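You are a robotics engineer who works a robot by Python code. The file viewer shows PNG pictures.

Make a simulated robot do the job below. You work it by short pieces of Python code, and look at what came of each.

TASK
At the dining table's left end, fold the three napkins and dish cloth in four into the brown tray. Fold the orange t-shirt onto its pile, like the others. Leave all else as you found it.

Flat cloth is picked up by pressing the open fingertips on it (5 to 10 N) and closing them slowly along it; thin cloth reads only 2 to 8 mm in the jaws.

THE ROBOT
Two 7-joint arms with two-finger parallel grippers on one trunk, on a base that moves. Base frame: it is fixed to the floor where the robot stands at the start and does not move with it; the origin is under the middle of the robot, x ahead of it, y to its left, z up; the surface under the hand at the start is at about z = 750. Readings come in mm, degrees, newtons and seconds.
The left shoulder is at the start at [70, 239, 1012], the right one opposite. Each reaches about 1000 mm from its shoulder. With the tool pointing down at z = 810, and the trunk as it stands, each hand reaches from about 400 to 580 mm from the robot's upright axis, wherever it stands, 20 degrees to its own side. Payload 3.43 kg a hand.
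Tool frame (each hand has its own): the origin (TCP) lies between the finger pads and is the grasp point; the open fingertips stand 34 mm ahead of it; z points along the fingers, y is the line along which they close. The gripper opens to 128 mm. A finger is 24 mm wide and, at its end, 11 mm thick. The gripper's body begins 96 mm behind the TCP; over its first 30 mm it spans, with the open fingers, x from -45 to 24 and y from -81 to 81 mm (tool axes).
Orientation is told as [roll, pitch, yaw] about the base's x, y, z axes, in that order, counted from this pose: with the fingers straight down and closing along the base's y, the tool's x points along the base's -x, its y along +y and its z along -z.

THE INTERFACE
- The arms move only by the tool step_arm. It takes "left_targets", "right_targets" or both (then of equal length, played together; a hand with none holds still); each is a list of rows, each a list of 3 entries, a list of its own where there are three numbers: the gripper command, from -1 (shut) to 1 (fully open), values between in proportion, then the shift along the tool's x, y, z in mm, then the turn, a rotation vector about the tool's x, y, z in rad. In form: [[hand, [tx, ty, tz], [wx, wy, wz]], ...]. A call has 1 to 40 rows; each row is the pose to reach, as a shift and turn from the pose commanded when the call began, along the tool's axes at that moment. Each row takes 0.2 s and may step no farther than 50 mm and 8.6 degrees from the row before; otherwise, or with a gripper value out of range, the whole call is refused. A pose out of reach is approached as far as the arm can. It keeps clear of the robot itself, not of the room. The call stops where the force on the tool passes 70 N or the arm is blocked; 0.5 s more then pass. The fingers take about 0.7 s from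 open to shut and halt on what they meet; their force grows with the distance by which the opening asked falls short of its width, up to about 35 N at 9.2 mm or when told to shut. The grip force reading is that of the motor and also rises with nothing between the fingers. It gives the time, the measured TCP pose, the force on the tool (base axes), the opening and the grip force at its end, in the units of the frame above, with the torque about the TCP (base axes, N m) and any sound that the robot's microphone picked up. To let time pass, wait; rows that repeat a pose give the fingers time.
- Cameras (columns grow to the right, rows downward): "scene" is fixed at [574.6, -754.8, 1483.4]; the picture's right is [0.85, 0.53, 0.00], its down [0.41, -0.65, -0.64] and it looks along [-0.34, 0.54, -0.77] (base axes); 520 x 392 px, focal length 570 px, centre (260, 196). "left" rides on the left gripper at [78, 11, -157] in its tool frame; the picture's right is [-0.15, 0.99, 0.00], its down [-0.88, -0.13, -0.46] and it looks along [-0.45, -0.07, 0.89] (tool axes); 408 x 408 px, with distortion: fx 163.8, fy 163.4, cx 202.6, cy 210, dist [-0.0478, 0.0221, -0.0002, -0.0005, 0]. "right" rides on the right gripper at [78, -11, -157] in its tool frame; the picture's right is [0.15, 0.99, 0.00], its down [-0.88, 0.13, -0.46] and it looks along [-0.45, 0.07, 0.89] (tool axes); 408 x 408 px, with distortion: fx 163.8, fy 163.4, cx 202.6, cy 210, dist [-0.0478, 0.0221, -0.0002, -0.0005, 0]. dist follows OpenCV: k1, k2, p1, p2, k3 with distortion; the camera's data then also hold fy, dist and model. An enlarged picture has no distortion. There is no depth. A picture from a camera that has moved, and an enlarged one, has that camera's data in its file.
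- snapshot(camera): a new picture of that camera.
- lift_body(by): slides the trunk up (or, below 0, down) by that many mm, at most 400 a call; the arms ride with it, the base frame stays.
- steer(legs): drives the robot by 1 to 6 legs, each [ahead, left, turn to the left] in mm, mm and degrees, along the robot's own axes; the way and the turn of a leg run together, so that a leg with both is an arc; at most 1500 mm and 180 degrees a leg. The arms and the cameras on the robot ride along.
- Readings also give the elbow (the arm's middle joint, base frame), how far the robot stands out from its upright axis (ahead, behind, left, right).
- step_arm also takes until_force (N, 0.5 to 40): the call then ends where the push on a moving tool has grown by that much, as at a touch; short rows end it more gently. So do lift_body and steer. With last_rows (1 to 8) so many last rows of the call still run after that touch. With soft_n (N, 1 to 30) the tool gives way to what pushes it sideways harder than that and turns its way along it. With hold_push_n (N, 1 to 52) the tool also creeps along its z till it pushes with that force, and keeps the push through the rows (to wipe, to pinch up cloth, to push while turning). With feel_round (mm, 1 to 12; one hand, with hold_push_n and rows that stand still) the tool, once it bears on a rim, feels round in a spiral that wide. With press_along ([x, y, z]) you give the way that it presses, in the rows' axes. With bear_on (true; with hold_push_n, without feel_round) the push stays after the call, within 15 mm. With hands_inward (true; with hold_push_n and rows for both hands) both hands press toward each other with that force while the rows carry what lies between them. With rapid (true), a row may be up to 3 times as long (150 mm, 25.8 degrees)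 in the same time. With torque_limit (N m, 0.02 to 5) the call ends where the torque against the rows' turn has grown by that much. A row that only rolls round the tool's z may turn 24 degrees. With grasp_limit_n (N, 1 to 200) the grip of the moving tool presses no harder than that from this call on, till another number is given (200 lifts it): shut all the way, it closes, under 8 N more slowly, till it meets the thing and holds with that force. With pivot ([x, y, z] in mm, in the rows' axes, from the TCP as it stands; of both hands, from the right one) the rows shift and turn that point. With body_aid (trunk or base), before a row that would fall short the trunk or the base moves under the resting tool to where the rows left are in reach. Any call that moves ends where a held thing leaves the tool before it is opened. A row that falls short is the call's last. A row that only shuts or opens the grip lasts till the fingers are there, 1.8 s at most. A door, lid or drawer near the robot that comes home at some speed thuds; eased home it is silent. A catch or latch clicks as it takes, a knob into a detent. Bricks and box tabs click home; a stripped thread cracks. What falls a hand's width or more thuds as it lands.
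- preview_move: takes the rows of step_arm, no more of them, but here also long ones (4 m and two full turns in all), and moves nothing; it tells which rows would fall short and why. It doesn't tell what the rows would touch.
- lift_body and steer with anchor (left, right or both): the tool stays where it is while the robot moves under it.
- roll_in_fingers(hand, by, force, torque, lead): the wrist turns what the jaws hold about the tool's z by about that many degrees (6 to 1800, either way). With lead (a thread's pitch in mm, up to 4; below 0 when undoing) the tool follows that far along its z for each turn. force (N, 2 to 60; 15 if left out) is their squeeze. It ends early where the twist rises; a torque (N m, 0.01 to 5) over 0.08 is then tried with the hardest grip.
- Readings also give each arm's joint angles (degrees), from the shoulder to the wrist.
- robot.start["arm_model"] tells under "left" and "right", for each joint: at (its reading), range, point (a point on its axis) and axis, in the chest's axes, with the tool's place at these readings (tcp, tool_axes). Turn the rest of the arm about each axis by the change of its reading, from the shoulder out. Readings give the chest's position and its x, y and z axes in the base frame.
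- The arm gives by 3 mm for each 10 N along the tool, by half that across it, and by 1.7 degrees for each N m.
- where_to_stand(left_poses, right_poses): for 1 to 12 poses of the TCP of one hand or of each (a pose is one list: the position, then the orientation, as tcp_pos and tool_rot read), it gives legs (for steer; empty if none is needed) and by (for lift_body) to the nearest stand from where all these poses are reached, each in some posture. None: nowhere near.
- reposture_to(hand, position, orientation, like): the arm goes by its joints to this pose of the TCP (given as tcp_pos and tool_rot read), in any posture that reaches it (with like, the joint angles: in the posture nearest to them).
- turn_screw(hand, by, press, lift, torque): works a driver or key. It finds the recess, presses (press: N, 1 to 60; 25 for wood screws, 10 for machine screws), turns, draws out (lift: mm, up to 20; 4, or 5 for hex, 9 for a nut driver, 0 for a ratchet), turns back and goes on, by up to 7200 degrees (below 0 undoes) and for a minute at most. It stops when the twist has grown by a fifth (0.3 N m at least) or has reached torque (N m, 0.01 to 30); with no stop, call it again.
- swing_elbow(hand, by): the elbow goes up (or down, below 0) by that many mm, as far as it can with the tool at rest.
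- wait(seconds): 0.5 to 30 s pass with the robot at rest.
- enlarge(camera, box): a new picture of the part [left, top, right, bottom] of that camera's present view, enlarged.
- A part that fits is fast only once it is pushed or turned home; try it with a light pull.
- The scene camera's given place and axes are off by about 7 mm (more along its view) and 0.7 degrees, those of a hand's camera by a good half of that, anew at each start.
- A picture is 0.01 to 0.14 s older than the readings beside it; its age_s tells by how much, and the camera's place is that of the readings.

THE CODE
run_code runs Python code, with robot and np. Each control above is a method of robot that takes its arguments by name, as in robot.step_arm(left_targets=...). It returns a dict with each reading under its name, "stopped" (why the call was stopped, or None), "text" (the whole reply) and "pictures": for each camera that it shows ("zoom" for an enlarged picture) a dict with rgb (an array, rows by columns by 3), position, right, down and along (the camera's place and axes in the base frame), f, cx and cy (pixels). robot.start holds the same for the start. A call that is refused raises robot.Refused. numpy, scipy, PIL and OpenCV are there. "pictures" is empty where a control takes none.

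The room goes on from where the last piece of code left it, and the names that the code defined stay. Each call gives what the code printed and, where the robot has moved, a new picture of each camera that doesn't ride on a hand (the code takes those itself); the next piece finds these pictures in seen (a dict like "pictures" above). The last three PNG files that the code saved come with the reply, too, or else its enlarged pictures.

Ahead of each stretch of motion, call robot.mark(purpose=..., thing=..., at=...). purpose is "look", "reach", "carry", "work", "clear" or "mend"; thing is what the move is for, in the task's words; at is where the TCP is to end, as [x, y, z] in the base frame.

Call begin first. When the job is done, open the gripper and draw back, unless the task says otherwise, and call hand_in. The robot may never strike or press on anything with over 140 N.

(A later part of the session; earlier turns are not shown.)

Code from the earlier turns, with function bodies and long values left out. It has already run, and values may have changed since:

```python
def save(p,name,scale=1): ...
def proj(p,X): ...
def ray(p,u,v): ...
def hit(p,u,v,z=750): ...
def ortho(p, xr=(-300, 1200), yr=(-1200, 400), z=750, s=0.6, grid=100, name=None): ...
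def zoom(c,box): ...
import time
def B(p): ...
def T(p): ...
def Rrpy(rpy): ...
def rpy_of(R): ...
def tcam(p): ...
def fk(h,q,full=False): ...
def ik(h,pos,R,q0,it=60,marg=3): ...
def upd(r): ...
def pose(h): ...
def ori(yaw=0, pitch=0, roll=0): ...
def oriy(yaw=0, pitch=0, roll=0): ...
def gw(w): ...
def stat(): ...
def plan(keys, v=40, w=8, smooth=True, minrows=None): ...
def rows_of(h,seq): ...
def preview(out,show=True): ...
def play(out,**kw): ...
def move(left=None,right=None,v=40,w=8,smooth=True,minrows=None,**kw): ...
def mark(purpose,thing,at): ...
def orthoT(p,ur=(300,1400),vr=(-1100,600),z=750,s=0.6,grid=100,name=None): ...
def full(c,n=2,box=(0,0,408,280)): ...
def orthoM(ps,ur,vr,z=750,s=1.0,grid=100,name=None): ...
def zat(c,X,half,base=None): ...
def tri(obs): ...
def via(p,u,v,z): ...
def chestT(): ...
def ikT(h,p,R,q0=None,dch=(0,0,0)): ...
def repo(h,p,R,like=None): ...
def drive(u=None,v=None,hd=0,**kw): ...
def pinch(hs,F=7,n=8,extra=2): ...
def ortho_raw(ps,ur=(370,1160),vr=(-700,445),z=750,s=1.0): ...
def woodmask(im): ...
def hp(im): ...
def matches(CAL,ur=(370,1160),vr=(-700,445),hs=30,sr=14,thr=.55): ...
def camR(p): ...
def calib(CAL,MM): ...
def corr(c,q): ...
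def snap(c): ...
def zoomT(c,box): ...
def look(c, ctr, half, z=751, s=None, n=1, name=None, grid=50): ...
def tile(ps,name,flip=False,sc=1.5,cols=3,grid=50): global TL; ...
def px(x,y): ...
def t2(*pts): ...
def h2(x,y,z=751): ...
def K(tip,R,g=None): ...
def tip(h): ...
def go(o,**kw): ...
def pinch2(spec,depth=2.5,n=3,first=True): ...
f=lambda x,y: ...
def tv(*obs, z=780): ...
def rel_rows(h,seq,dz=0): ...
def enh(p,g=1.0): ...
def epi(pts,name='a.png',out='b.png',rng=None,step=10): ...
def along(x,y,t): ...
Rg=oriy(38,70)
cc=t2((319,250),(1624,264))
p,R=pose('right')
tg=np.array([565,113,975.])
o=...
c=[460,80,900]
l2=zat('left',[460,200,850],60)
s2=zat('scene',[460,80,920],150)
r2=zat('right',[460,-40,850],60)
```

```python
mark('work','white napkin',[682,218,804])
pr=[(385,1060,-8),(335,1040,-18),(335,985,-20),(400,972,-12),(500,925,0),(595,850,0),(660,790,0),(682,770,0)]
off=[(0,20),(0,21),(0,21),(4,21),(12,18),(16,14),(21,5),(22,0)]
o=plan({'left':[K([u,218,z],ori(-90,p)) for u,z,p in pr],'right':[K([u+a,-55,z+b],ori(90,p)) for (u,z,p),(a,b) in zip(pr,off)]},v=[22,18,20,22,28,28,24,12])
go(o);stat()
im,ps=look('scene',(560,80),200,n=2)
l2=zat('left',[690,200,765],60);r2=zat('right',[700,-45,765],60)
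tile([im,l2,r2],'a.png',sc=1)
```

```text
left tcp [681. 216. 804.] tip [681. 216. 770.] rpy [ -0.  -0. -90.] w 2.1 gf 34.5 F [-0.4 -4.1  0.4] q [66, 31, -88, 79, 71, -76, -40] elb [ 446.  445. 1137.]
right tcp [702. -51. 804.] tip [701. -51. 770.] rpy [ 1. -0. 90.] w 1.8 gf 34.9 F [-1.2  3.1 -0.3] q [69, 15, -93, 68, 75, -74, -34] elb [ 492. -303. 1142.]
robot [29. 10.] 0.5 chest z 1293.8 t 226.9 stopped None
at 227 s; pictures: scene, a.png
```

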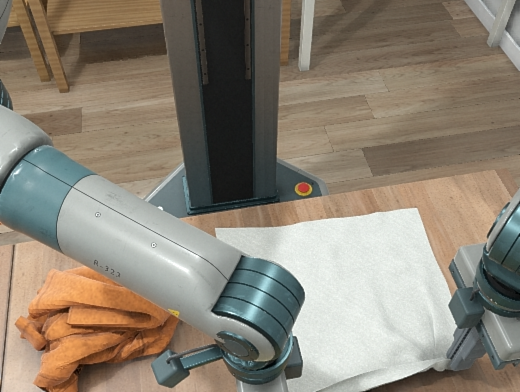

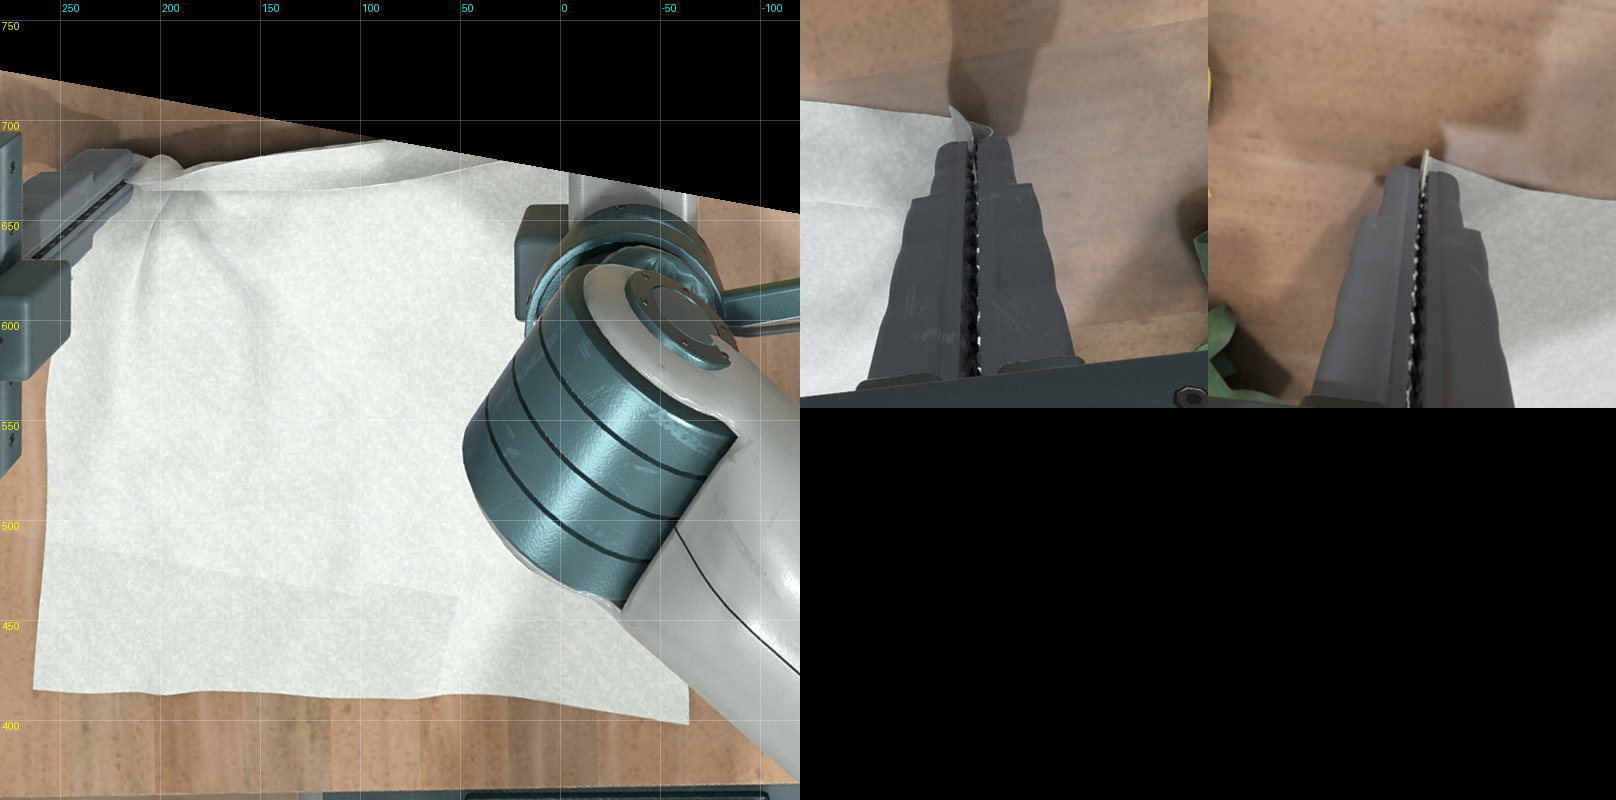

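```python
s2=zat('scene',[670,205,775],36);l2=zat('left',[680,215,770],25);r2=zat('right',[680,190,770],30)
tile([enh(s2),enh(l2),enh(r2)],'a.png',sc=1.4)
```

```text
at 227 s; pictures: a.png
```

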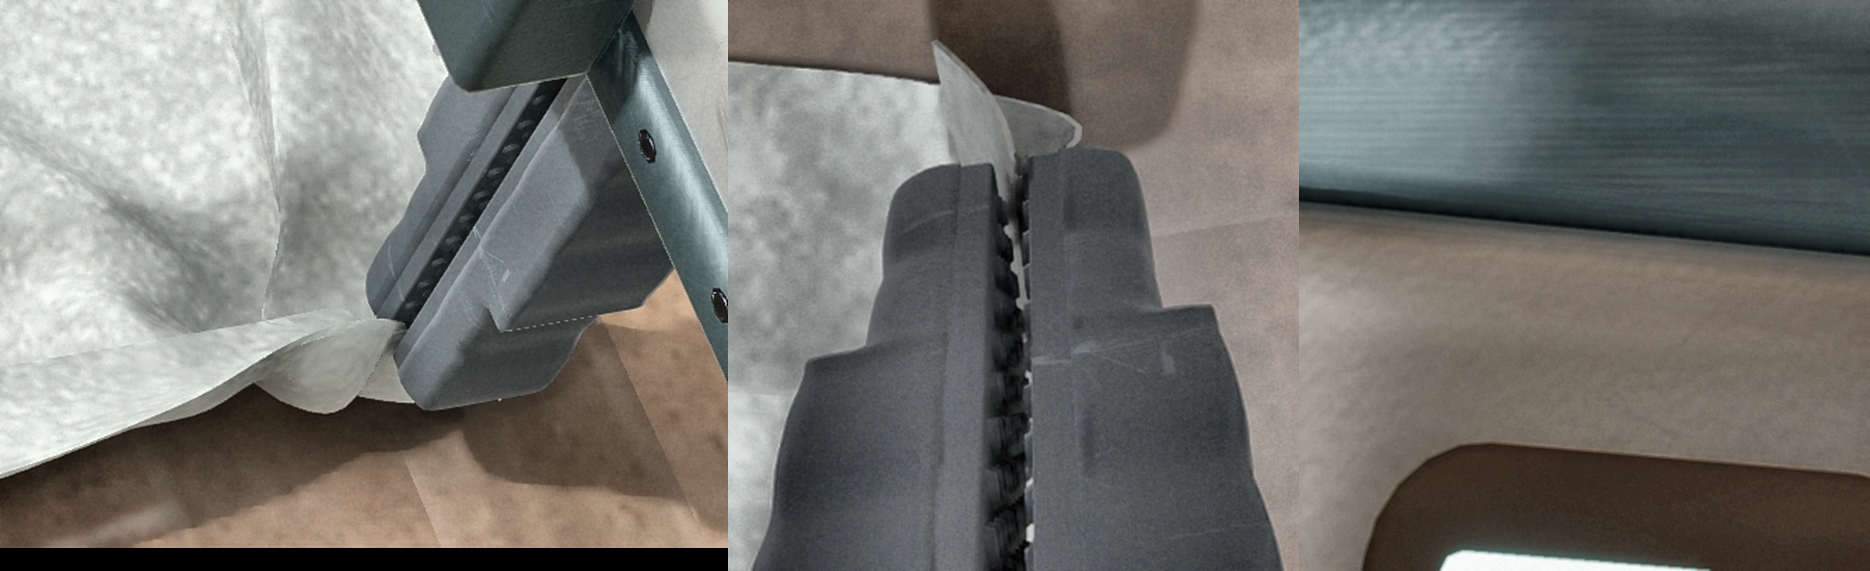

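```python
def fold_keys(p0,p1,peak,yaw,lean,ztip=764):
    ks=[]
    for f,hh,l in[(.1,.27,0),(.3,.76,.2),(.5,1,.4),(.7,.76,.65),(.9,.27,.9),(1,0,1)]:
        p=np.array(p0)+(np.array(p1)-np.array(p0))*f
        ks.append(K([p[0],p[1],ztip+hh*(peak-ztip)],ori(yaw,lean*l)))
    return ks
mark('work','white napkin',[455,222,795])
o=plan({'left':fold_keys([681,213],[468,222],860,-90,28),'right':fold_keys([701,-49],[420,-40],875,90,28)},v=[18,22,22,22,20,12])
go(o);stat()
im,ps=look('scene',(520,100),200,n=2)
l2=zat('left',[470,225,760],55);r2=zat('right',[430,-40,760],55)
tile([im,l2,r2],'a.png',sc=1)
```

```text
left tcp [452. 222. 795.] tip [468. 222. 765.] rpy [ 28.  -0. -90.] w 2.1 gf 35.0 F [-0.5 -3.5  3.2] q [47, 48, -99, 132, 12, -82, 4] elb [ 318.  552. 1079.]
right tcp [405. -41. 792.] tip [421. -41. 762.] rpy [-28.  -0.  90.] w 1.8 gf 34.4 F [-0.5  2.   0. ] q [56, 20, -116, 129, 17, -99, 28] elb [ 432. -345. 1053.]
robot [29. 10.] 0.5 chest z 1293.7 t 232.2 stopped None
at 232 s; pictures: scene, a.png
```

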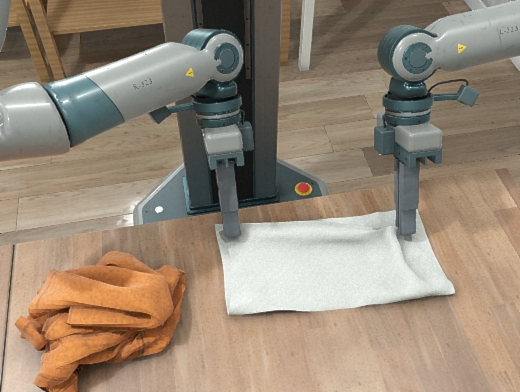

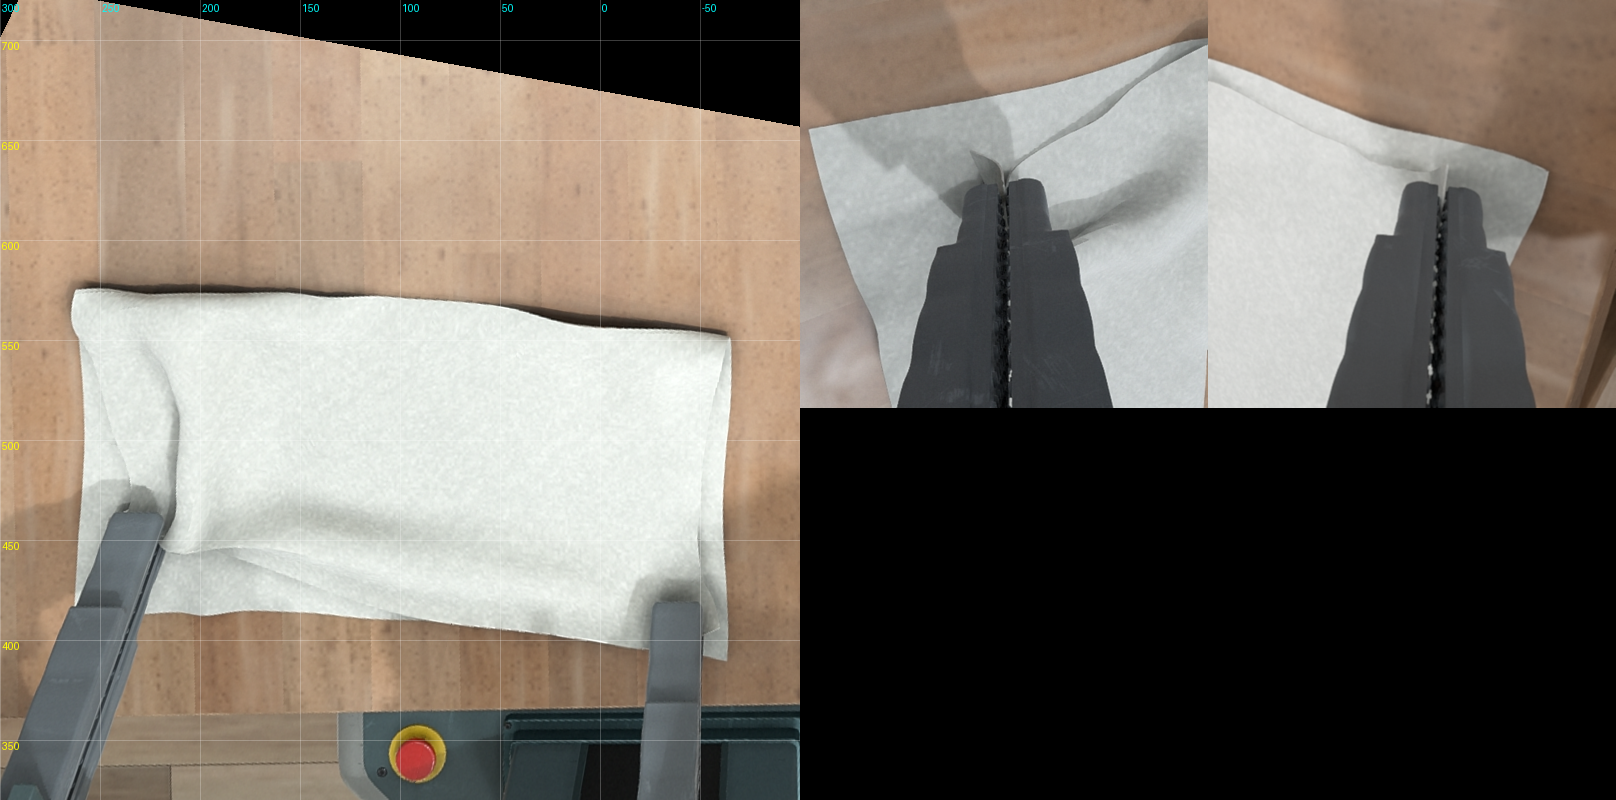

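```python
mark('clear','white napkin',[410,260,850])
o=plan({'right':[K([417,-43,762],ori(90,22)),K([413,-46,761],ori(90,18)),K([408,-48,761],ori(90,16),gw(26)),K([368,-52,756],ori(90,0),gw(30)),K([385,-70,830],ori(90,0),gw(50))],
        'left':[K([467,222,763],ori(-90,20),gw(30)),K([448,232,756.5],ori(-90,6),gw(34)),K([420,246,756],ori(-90,0),gw(34)),K([388,256,756],ori(-90,0),gw(34)),K([400,262,830],ori(-90,0),gw(50))]},v=[10,10,12,14,30],minrows=[3,1,1,1,1])
go(o);stat()
im,ps=look('scene',(490,100),190,n=2)
l2=zat('left',[460,220,755],55);r2=zat('right',[430,-30,755],55)
tile([im,enh(l2),enh(r2)],'a.png',sc=1)
```

```text
left tcp [401. 262. 863.] tip [401. 263. 829.] rpy [  0.   0. -90.] w 50.1 gf 0.1 F [-0.6  0.2 -0.6] q [60, 55, -94, 136, 57, -84, -7] elb [ 329.  587. 1157.]
right tcp [385. -72. 864.] tip [385. -72. 830.] rpy [ 0.  0. 90.] w 50.1 gf 0.2 F [-0.9  0.  -0.9] q [66, 28, -102, 133, 59, -89, 17] elb [ 453. -400. 1128.]
robot [29. 10.] 0.5 chest z 1294.6 t 236.3 stopped None
at 236 s; pictures: scene, a.png
```

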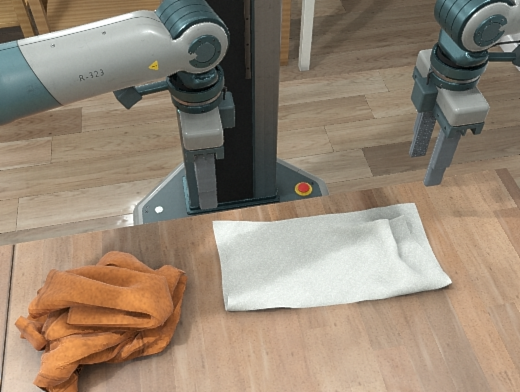

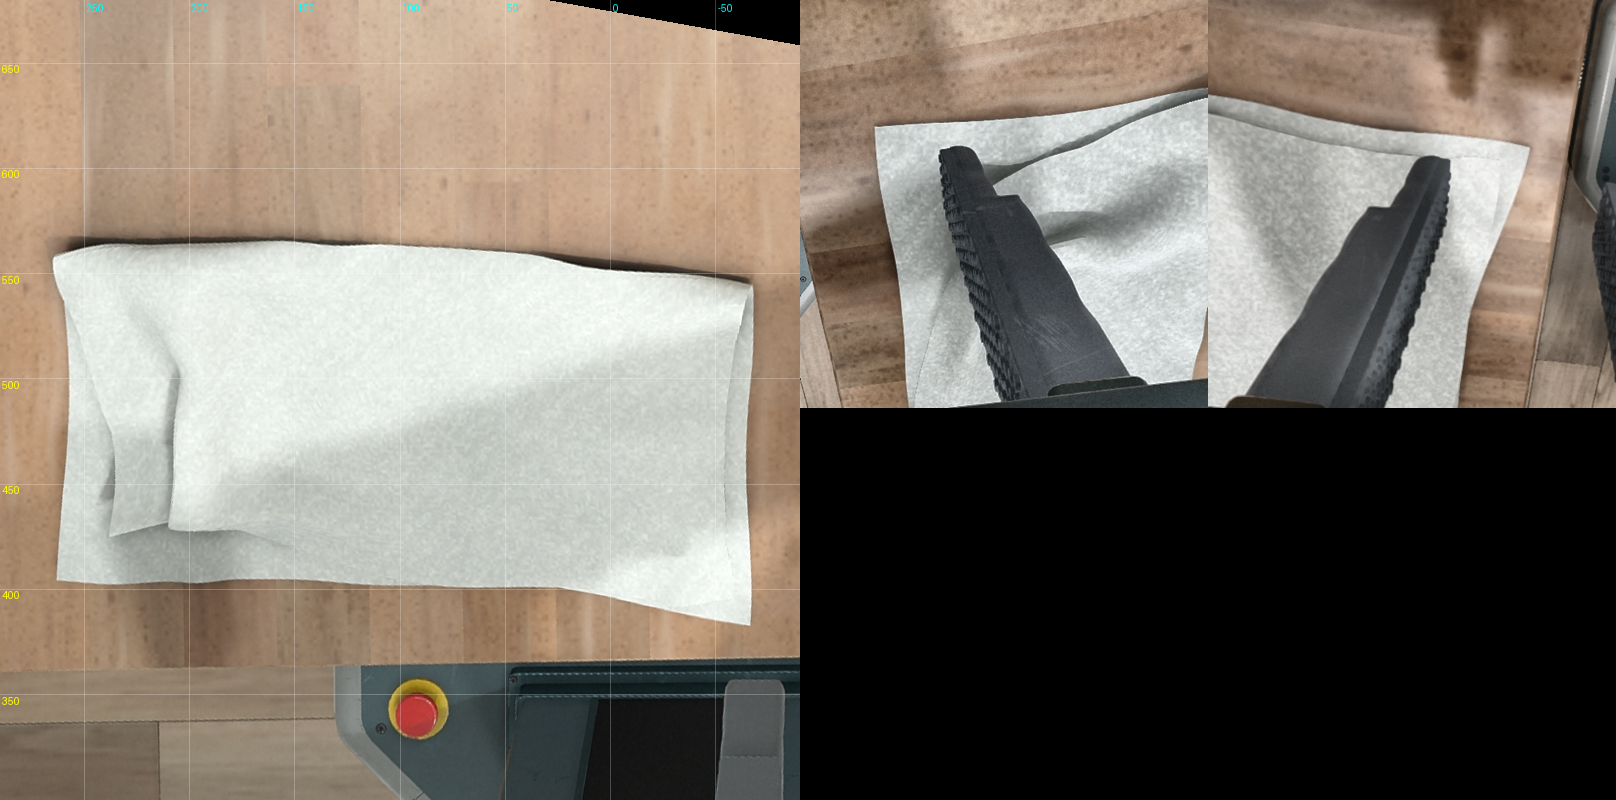

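```python
mark('mend','white napkin',[428,256,786])
go(plan({'right':[K([470,20,790],ori(90),-1),K([480,40,760],ori(90),-1),K([480,40,750.2],ori(90),-1)],
         'left':[K([438,230,795],ori(-90),-1),K([443,224,765],ori(-90),-1),K([443,224,751.2],ori(-90),-1)]},v=[25,15,5]));stat()
r=upd(robot.step_arm(left_targets=rows_of('left',[(pose('left')[0]+np.array([-16,31,0])*f,ori(-90),-1) for f in np.linspace(.2,1,5)]+[(pose('left')[0]+np.array([-17,33,8.]),ori(-90),-1),(pose('left')[0]+np.array([-17,33,40.]),ori(-90),-1)])));stat()
im,ps=look('scene',(490,100),190,n=2)
l2=zat('left',[460,230,755],55)
tile([im,enh(l2)],'a.png',sc=1)
```

```text
left tcp [443. 224. 786.] tip [443. 224. 752.] rpy [  0.   0. -90.] w 0.0 gf 25.7 F [-0.4 -0.   3.3] q [56, 46, -96, 121, 53, -78, -9] elb [ 360.  538. 1113.]
right tcp [480.  41. 785.] tip [480.  41. 751.] rpy [ 0.  0. 90.] w 0.0 gf 27.7 F [-0.8 -1.   1.5] q [63, 13, -101, 102, 60, -80, 4] elb [ 473. -290. 1097.]
robot [29. 10.] 0.5 chest z 1295.0 t 238.9 stopped None
left tcp [426. 258. 824.] tip [426. 258. 791.] rpy [  0.  -0. -90.] w 0.0 gf 25.3 F [-0.5  0.5 -0.7] q [58, 52, -95, 128, 56, -79, -11] elb [ 336.  575. 1142.]
right tcp [480.  41. 785.] tip [480.  41. 751.] rpy [ 0.  0. 90.] w 0.0 gf 27.8 F [-1.5 -0.8  3.1] q [63, 13, -101, 102, 60, -80, 4] elb [ 473. -290. 1097.]
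robot [29. 10.] 0.5 chest z 1294.9 t 241.1 stopped None
at 241 s; pictures: scene, a.png
```

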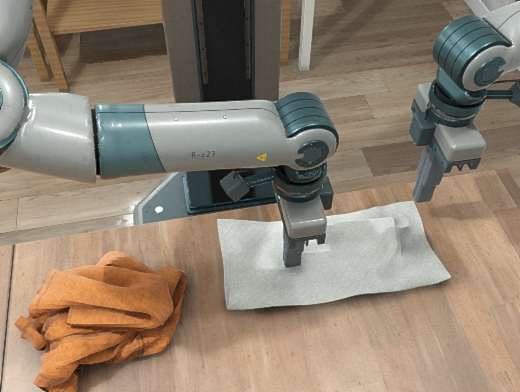

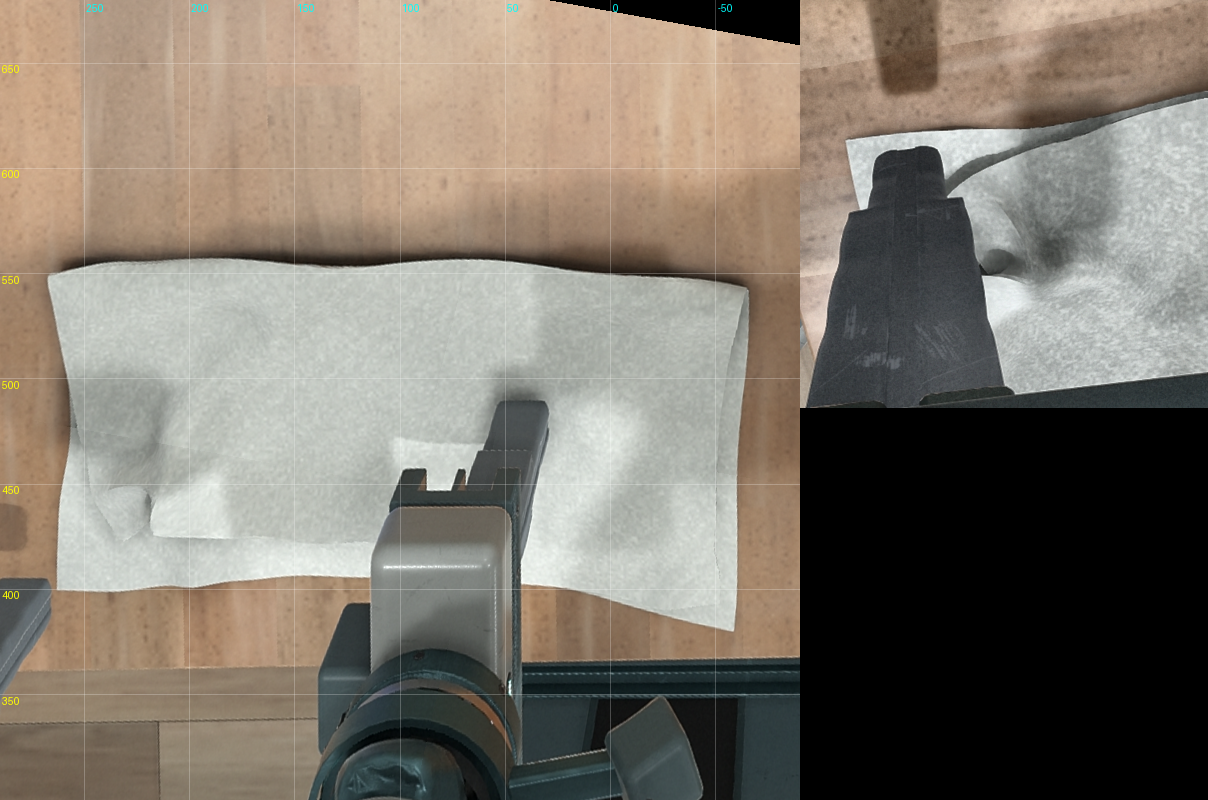

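```python
s2=zat('scene',[440,205,755],33);l2=zat('left',[450,215,755],20)
tile([enh(s2,2),enh(l2,1.5)],'a.png',sc=1.9)
```

```text
at 241 s; pictures: a.png
```

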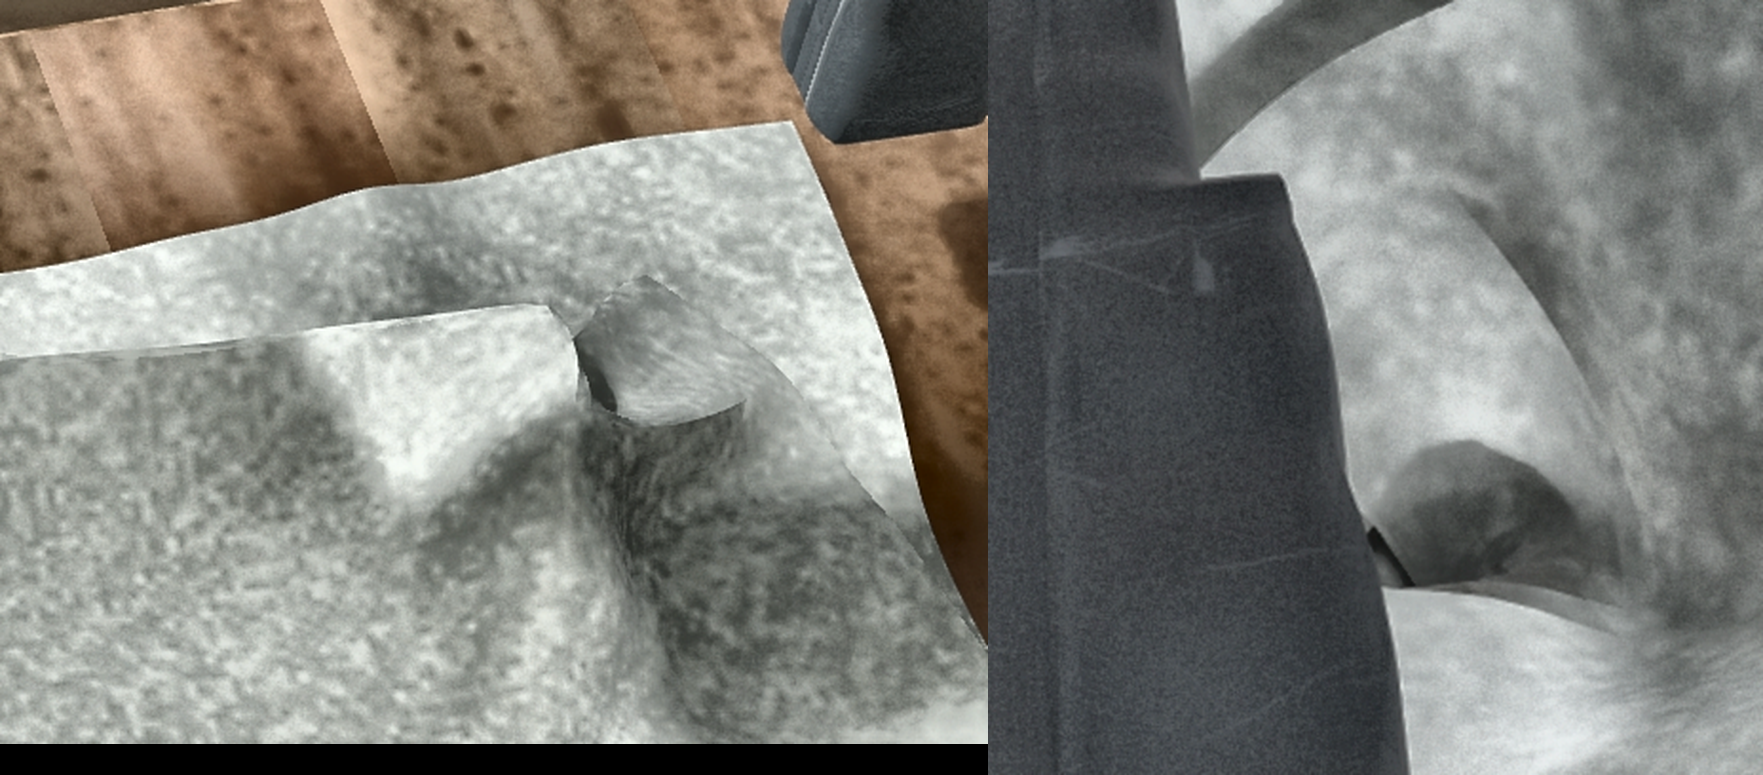

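```python
mark('mend','white napkin',[438,240,812])
go(plan({'left':[K([436,248,785],ori(-90),gw(56))]},v=15,minrows=[2]));stat()
s2=zat('scene',[440,215,755],33);l2=zat('left',[440,215,755],32)
tile([enh(s2,2),enh(l2,1.5)],'a.png',sc=1.9)
```

```text
left tcp [437. 248. 819.] tip [437. 248. 785.] rpy [ -0.   0. -90.] w 56.4 gf 0.0 F [-0.7  0.5  0.1] q [59, 50, -96, 126, 56, -79, -10] elb [ 350.  563. 1139.]
right tcp [481.  41. 785.] tip [481.  41. 751.] rpy [ 0.  0. 90.] w 0.0 gf 26.8 F [-1.6 -0.5  3. ] q [63, 13, -101, 102, 60, -80, 4] elb [ 473. -290. 1096.]
robot [29. 10.] 0.5 chest z 1293.3 t 241.9 stopped None
at 242 s; pictures: scene, a.png
```

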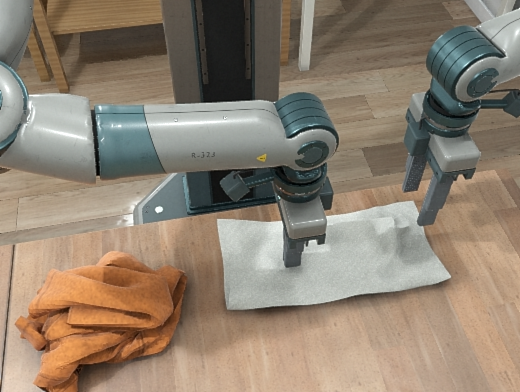

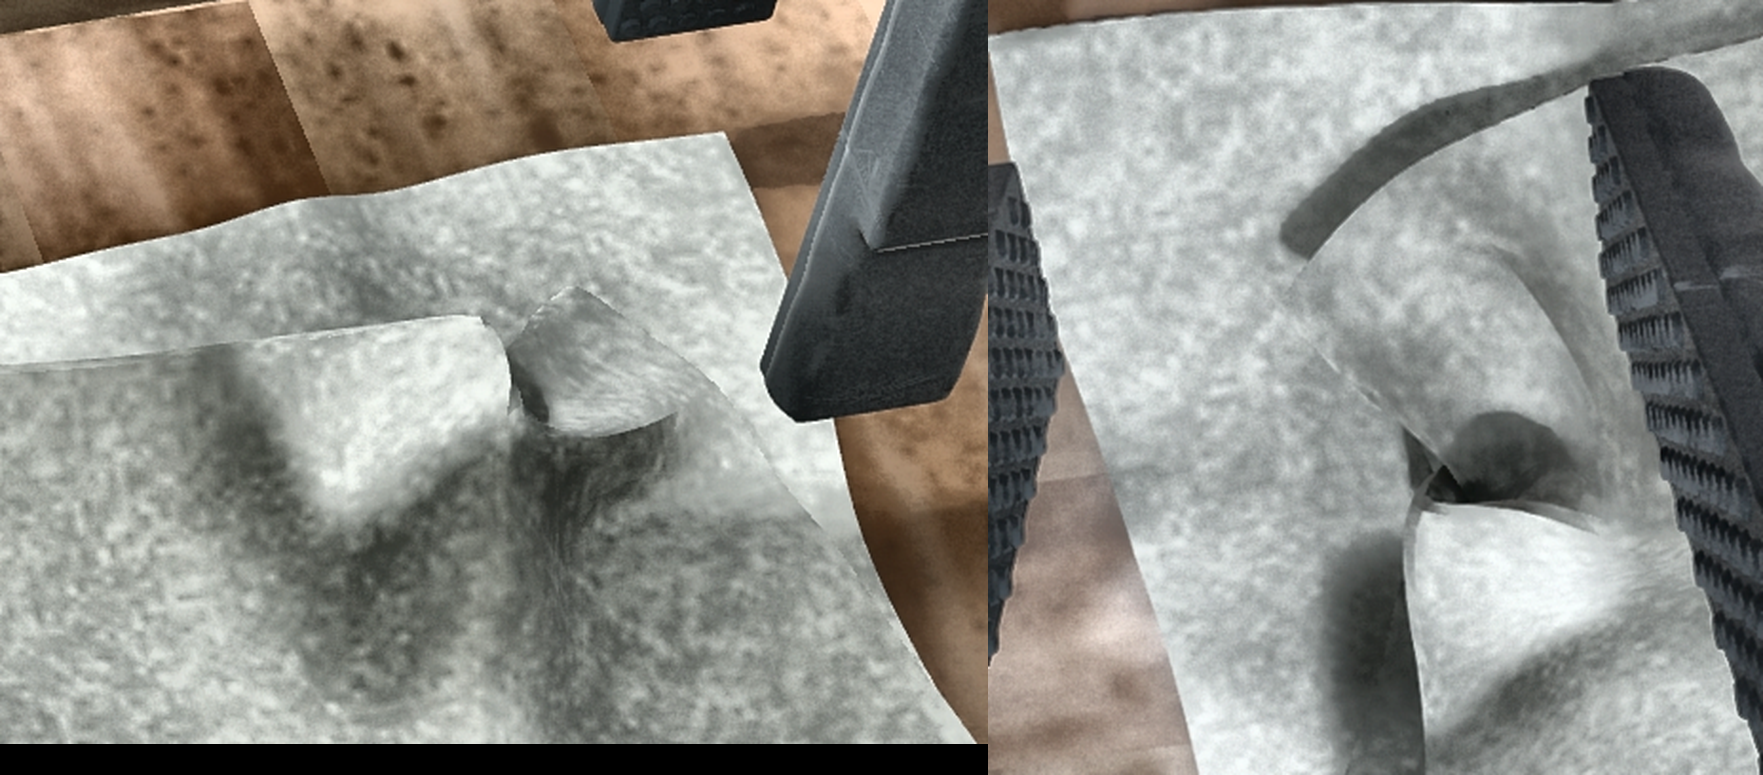

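```python
print('corner',t2((577,287),(1280,295)),'knot top',t2((482,317),(1423,508)),'bottom corner',h2(724,132))
epi([(1500,245),(1590,400),(1400,165),(1408,600),(1423,740)],rng=(215,270),step=5)
for q in[(1500,245),(1400,165),(1423,740)]:print(along(*q,230),along(*q,250))
```

```text
corner (array([429.1, 230.2, 757.1]), [1.2, 1.2]) knot top (array([443.1, 208.3, 773.4]), [1.0, 1.0]) bottom corner [400.  262.9 751. ]
[456.5 235.6 761.2] [457.3 227.7 742.9]
[446.2 245.4 757.1] [446.1 238.4 738.4]
[440.7 187.7 789.1] [440.1 175.6 773.2]
at 242 s; pictures: b.png
```

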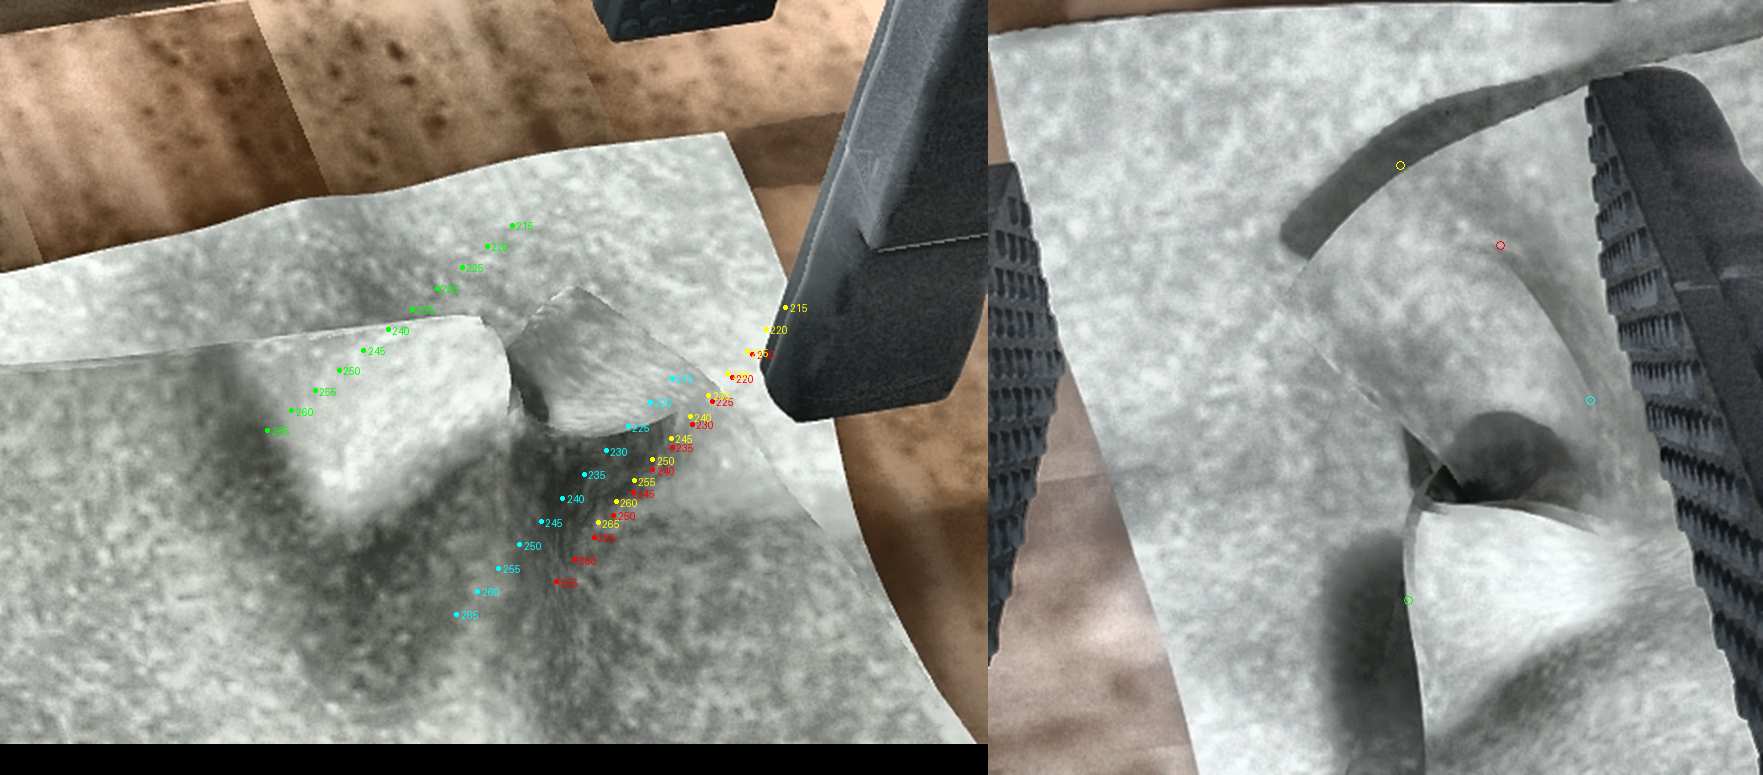

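```python
mark('mend','white napkin',[446,234,789])
go(plan({'left':[K([446,236,768],ori(-90),gw(50)),K([446,235,754.5],ori(-90),gw(50)),K([446,235,754.4],ori(-90),gw(14)),K([446,235,754.5],ori(-90),-1),K([446,235,754.5],ori(-90),-1)]},v=12,smooth=False,minrows=[1,2,2,1,1]));stat()
go(plan({'left':[K([444,236,772],ori(-90)),K([436,240,795],ori(-90))]},v=10));stat()
s2=zat('scene',[440,200,770],55);l2=zat('left',[440,225,775],45)
tile([enh(s2,1),enh(l2,1)],'a.png',sc=1.6)
```

```text
left tcp [445. 235. 789.] tip [446. 235. 755.] rpy [  0.  -0. -90.] w 2.7 gf 5.6 F [0.4 0.4 1.4] q [57, 47, -96, 122, 54, -77, -10] elb [ 356.  548. 1120.]
right tcp [481.  41. 785.] tip [481.  41. 751.] rpy [ 0.  0. 90.] w 0.0 gf 27.6 F [-1.8 -0.6  2.7] q [63, 13, -101, 102, 60, -80, 4] elb [ 473. -290. 1096.]
robot [29. 10.] 0.5 chest z 1293.3 t 254.1 stopped None
left tcp [436. 240. 828.] tip [436. 240. 794.] rpy [ -0.   0. -90.] w 2.7 gf 4.7 F [-0.3 -0.2 -0.6] q [60, 49, -95, 127, 57, -81, -10] elb [ 354.  559. 1139.]
right tcp [481.  41. 785.] tip [481.  41. 751.] rpy [ 0.  0. 90.] w 0.0 gf 27.4 F [-1.8 -0.3  2.7] q [63, 13, -101, 102, 60, -80, 4] elb [ 473. -290. 1096.]
robot [29. 10.] 0.5 chest z 1293.3 t 255.5 stopped None
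at 256 s; pictures: scene, a.png
```

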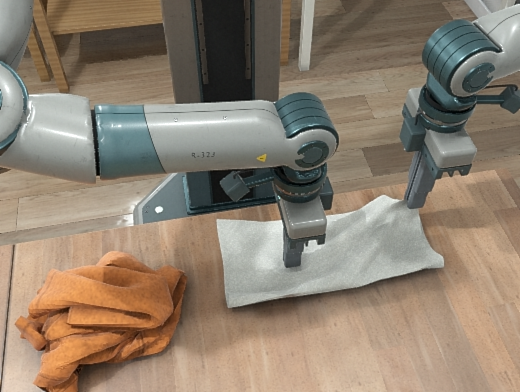

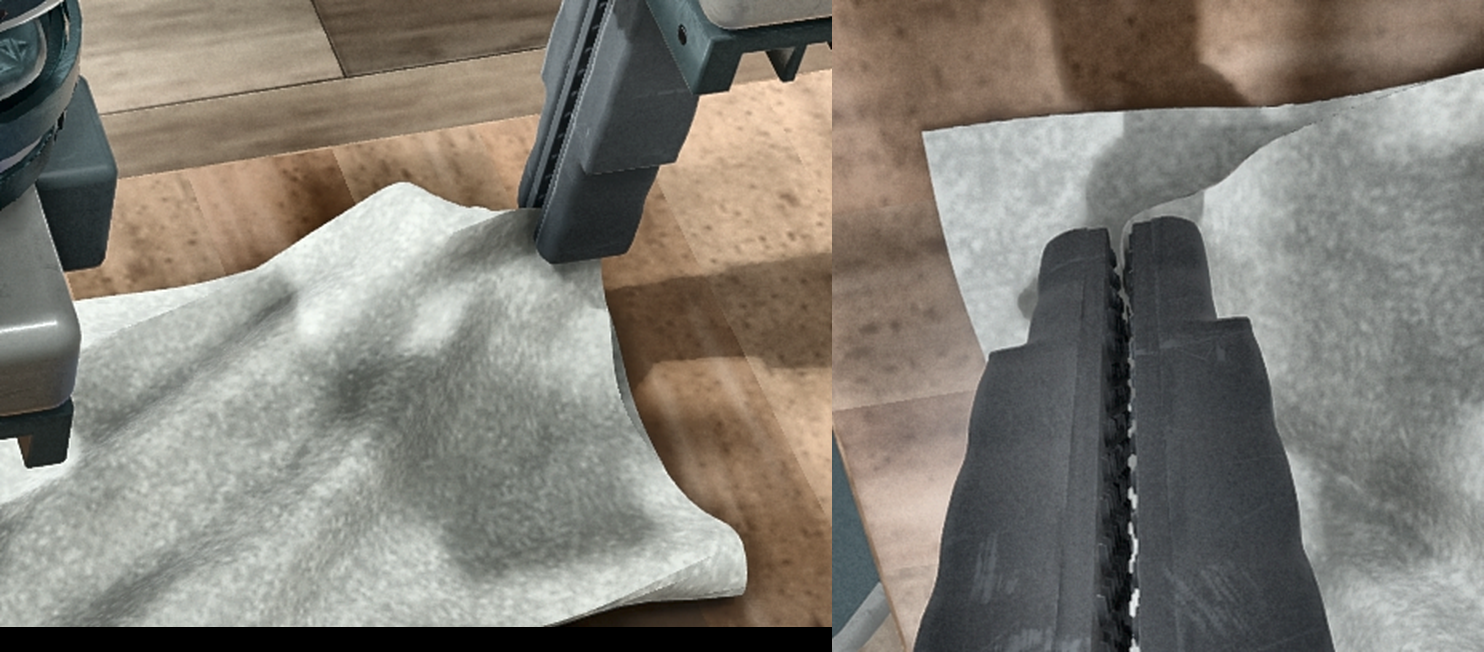

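```python
bc=h2(922,130);print(bc)
u0,v0=bc[0],bc[1]
mark('work','white napkin',[u0+25,v0-12,792])
go(plan({'left':[K([u0+30,v0-10,780],ori(-90,10)),K([u0+26,v0-10,760],ori(-90,15))]},v=10));stat()
im,ps=look('scene',(490,130),170,n=2);l2=zat('left',[420,235,760],45)
tile([enh({'rgb':np.array(im)}),enh(l2,1)],'a.png',sc=1)
```

```text
[398.1 264.8 751. ]
left tcp [416. 255. 793.] tip [424. 255. 761.] rpy [ 15.  -0. -90.] w 2.7 gf 5.4 F [ 0.1 -1.2  0.5] q [50, 53, -98, 133, 29, -78, -1] elb [ 307.  578. 1109.]
right tcp [481.  41. 785.] tip [481.  41. 751.] rpy [ 0. -0. 90.] w 0.0 gf 27.1 F [-1.9  0.8  2.8] q [63, 13, -101, 102, 60, -80, 4] elb [ 473. -290. 1096.]
robot [29. 10.] 0.5 chest z 1293.4 t 257.4 stopped None
at 257 s; pictures: scene, a.png
```

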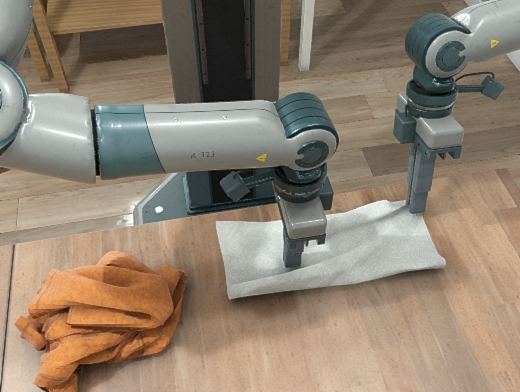

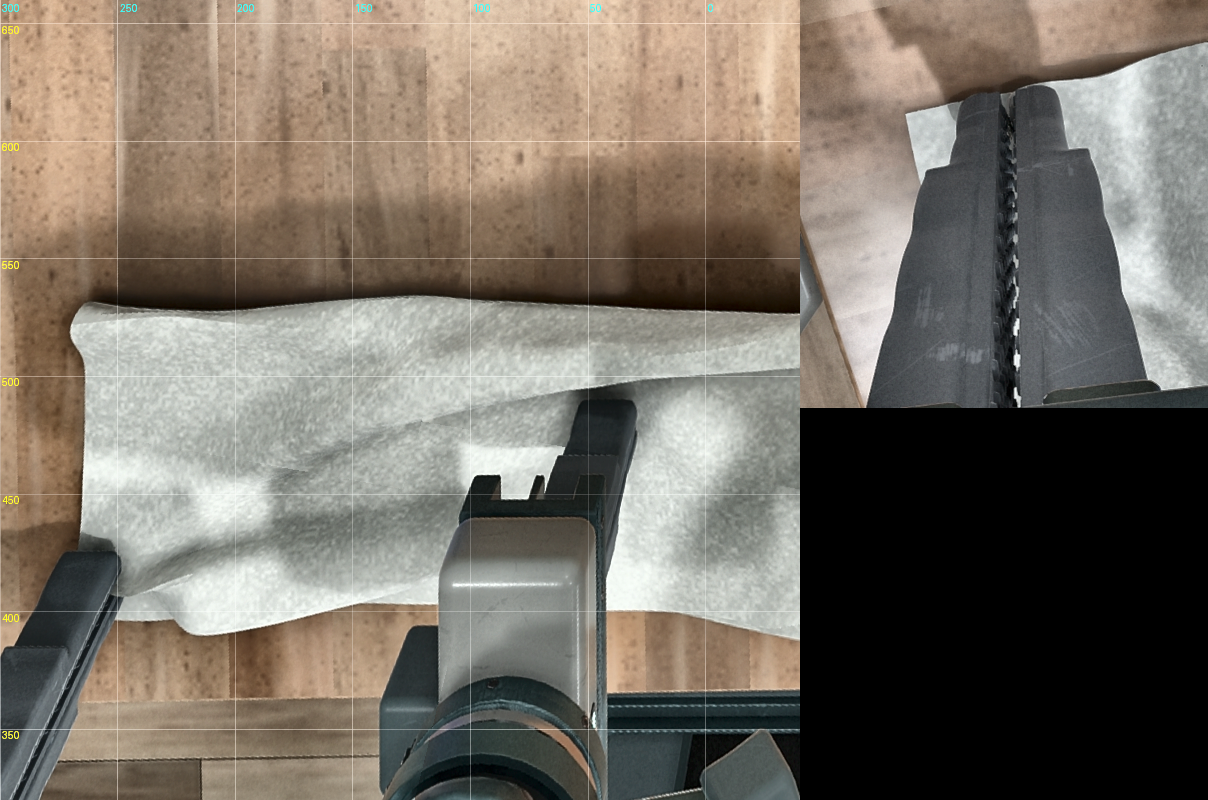

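```python
mark('clear','white napkin',[400,262,860])
go(plan({'right':[K([481,41,775],ori(90)),K([481,20,810],ori(90),gw(20)),K([480,-30,850],ori(100),gw(40)),K([480,-60,870],ori(110),gw(50))],
         'left':[K([424,255,761],ori(-90,12),gw(30)),K([405,256,756],ori(-90,4),gw(34)),K([378,258,756],ori(-90,0),gw(34)),K([410,250,840],ori(-70,0),gw(50))]},v=[14,20,25,30],minrows=[3,2,2,2]));stat()
im,ps=look('scene',(480,100),190,n=2);l2=zat('left',[460,200,760],70);r2=zat('right',[460,0,760],70)
tile([enh({'rgb':np.array(im)},.6),enh(l2,1),enh(r2)],'a.png',sc=1)
```

```text
left tcp [409. 250. 874.] tip [409. 250. 840.] rpy [  0.   0. -70.] w 50.1 gf 0.2 F [-0.9  0.3 -0.5] q [59, 53, -89, 136, 59, -87, 13] elb [ 337.  578. 1148.]
right tcp [480. -60. 904.] tip [480. -60. 870.] rpy [ -0.   0. 110.] w 50.7 gf 0.1 F [-1.5 -0.3 -0.8] q [75, 28, -99, 121, 70, -84, -14] elb [ 478. -396. 1189.]
robot [29. 10.] 0.5 chest z 1293.3 t 260.6 stopped None
at 261 s; pictures: scene, a.png
```

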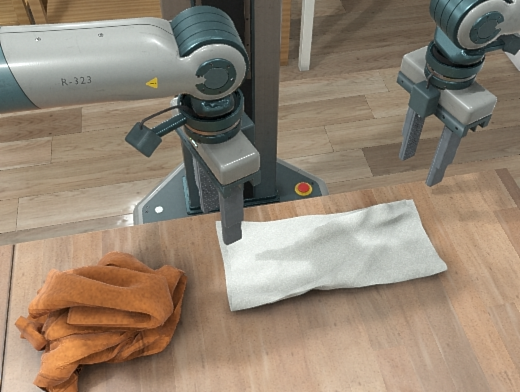

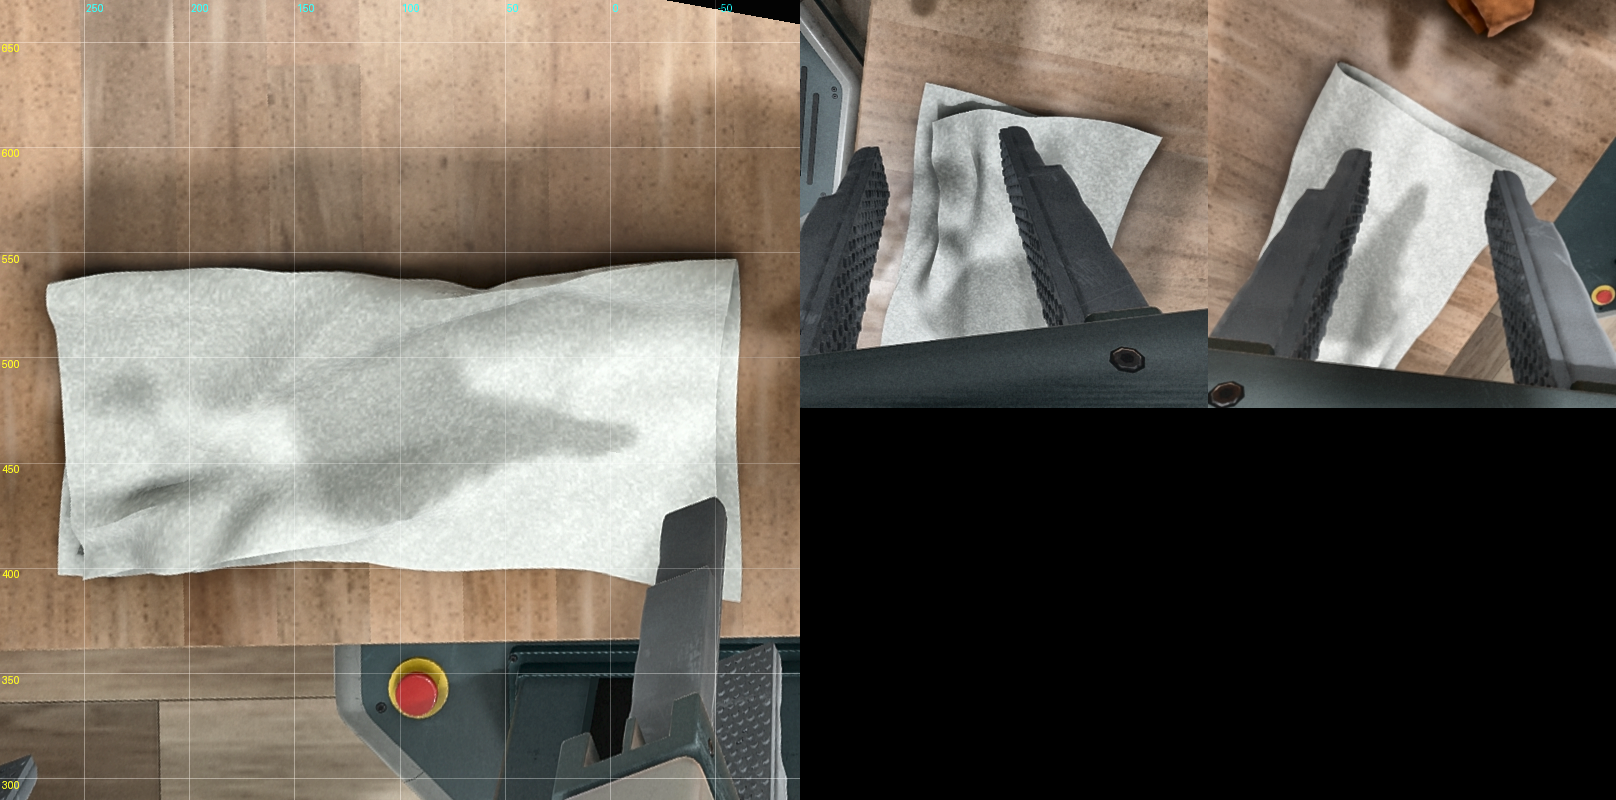

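```python
l2=zat('left',[470,260,755],42);s2=zat('scene',[500,230,760],45);r2=zat('right',[510,30,760],45)
tile([enh(l2),enh(s2),enh(r2)],'a.png',sc=1.4)
```

```text
at 261 s; pictures: a.png
```

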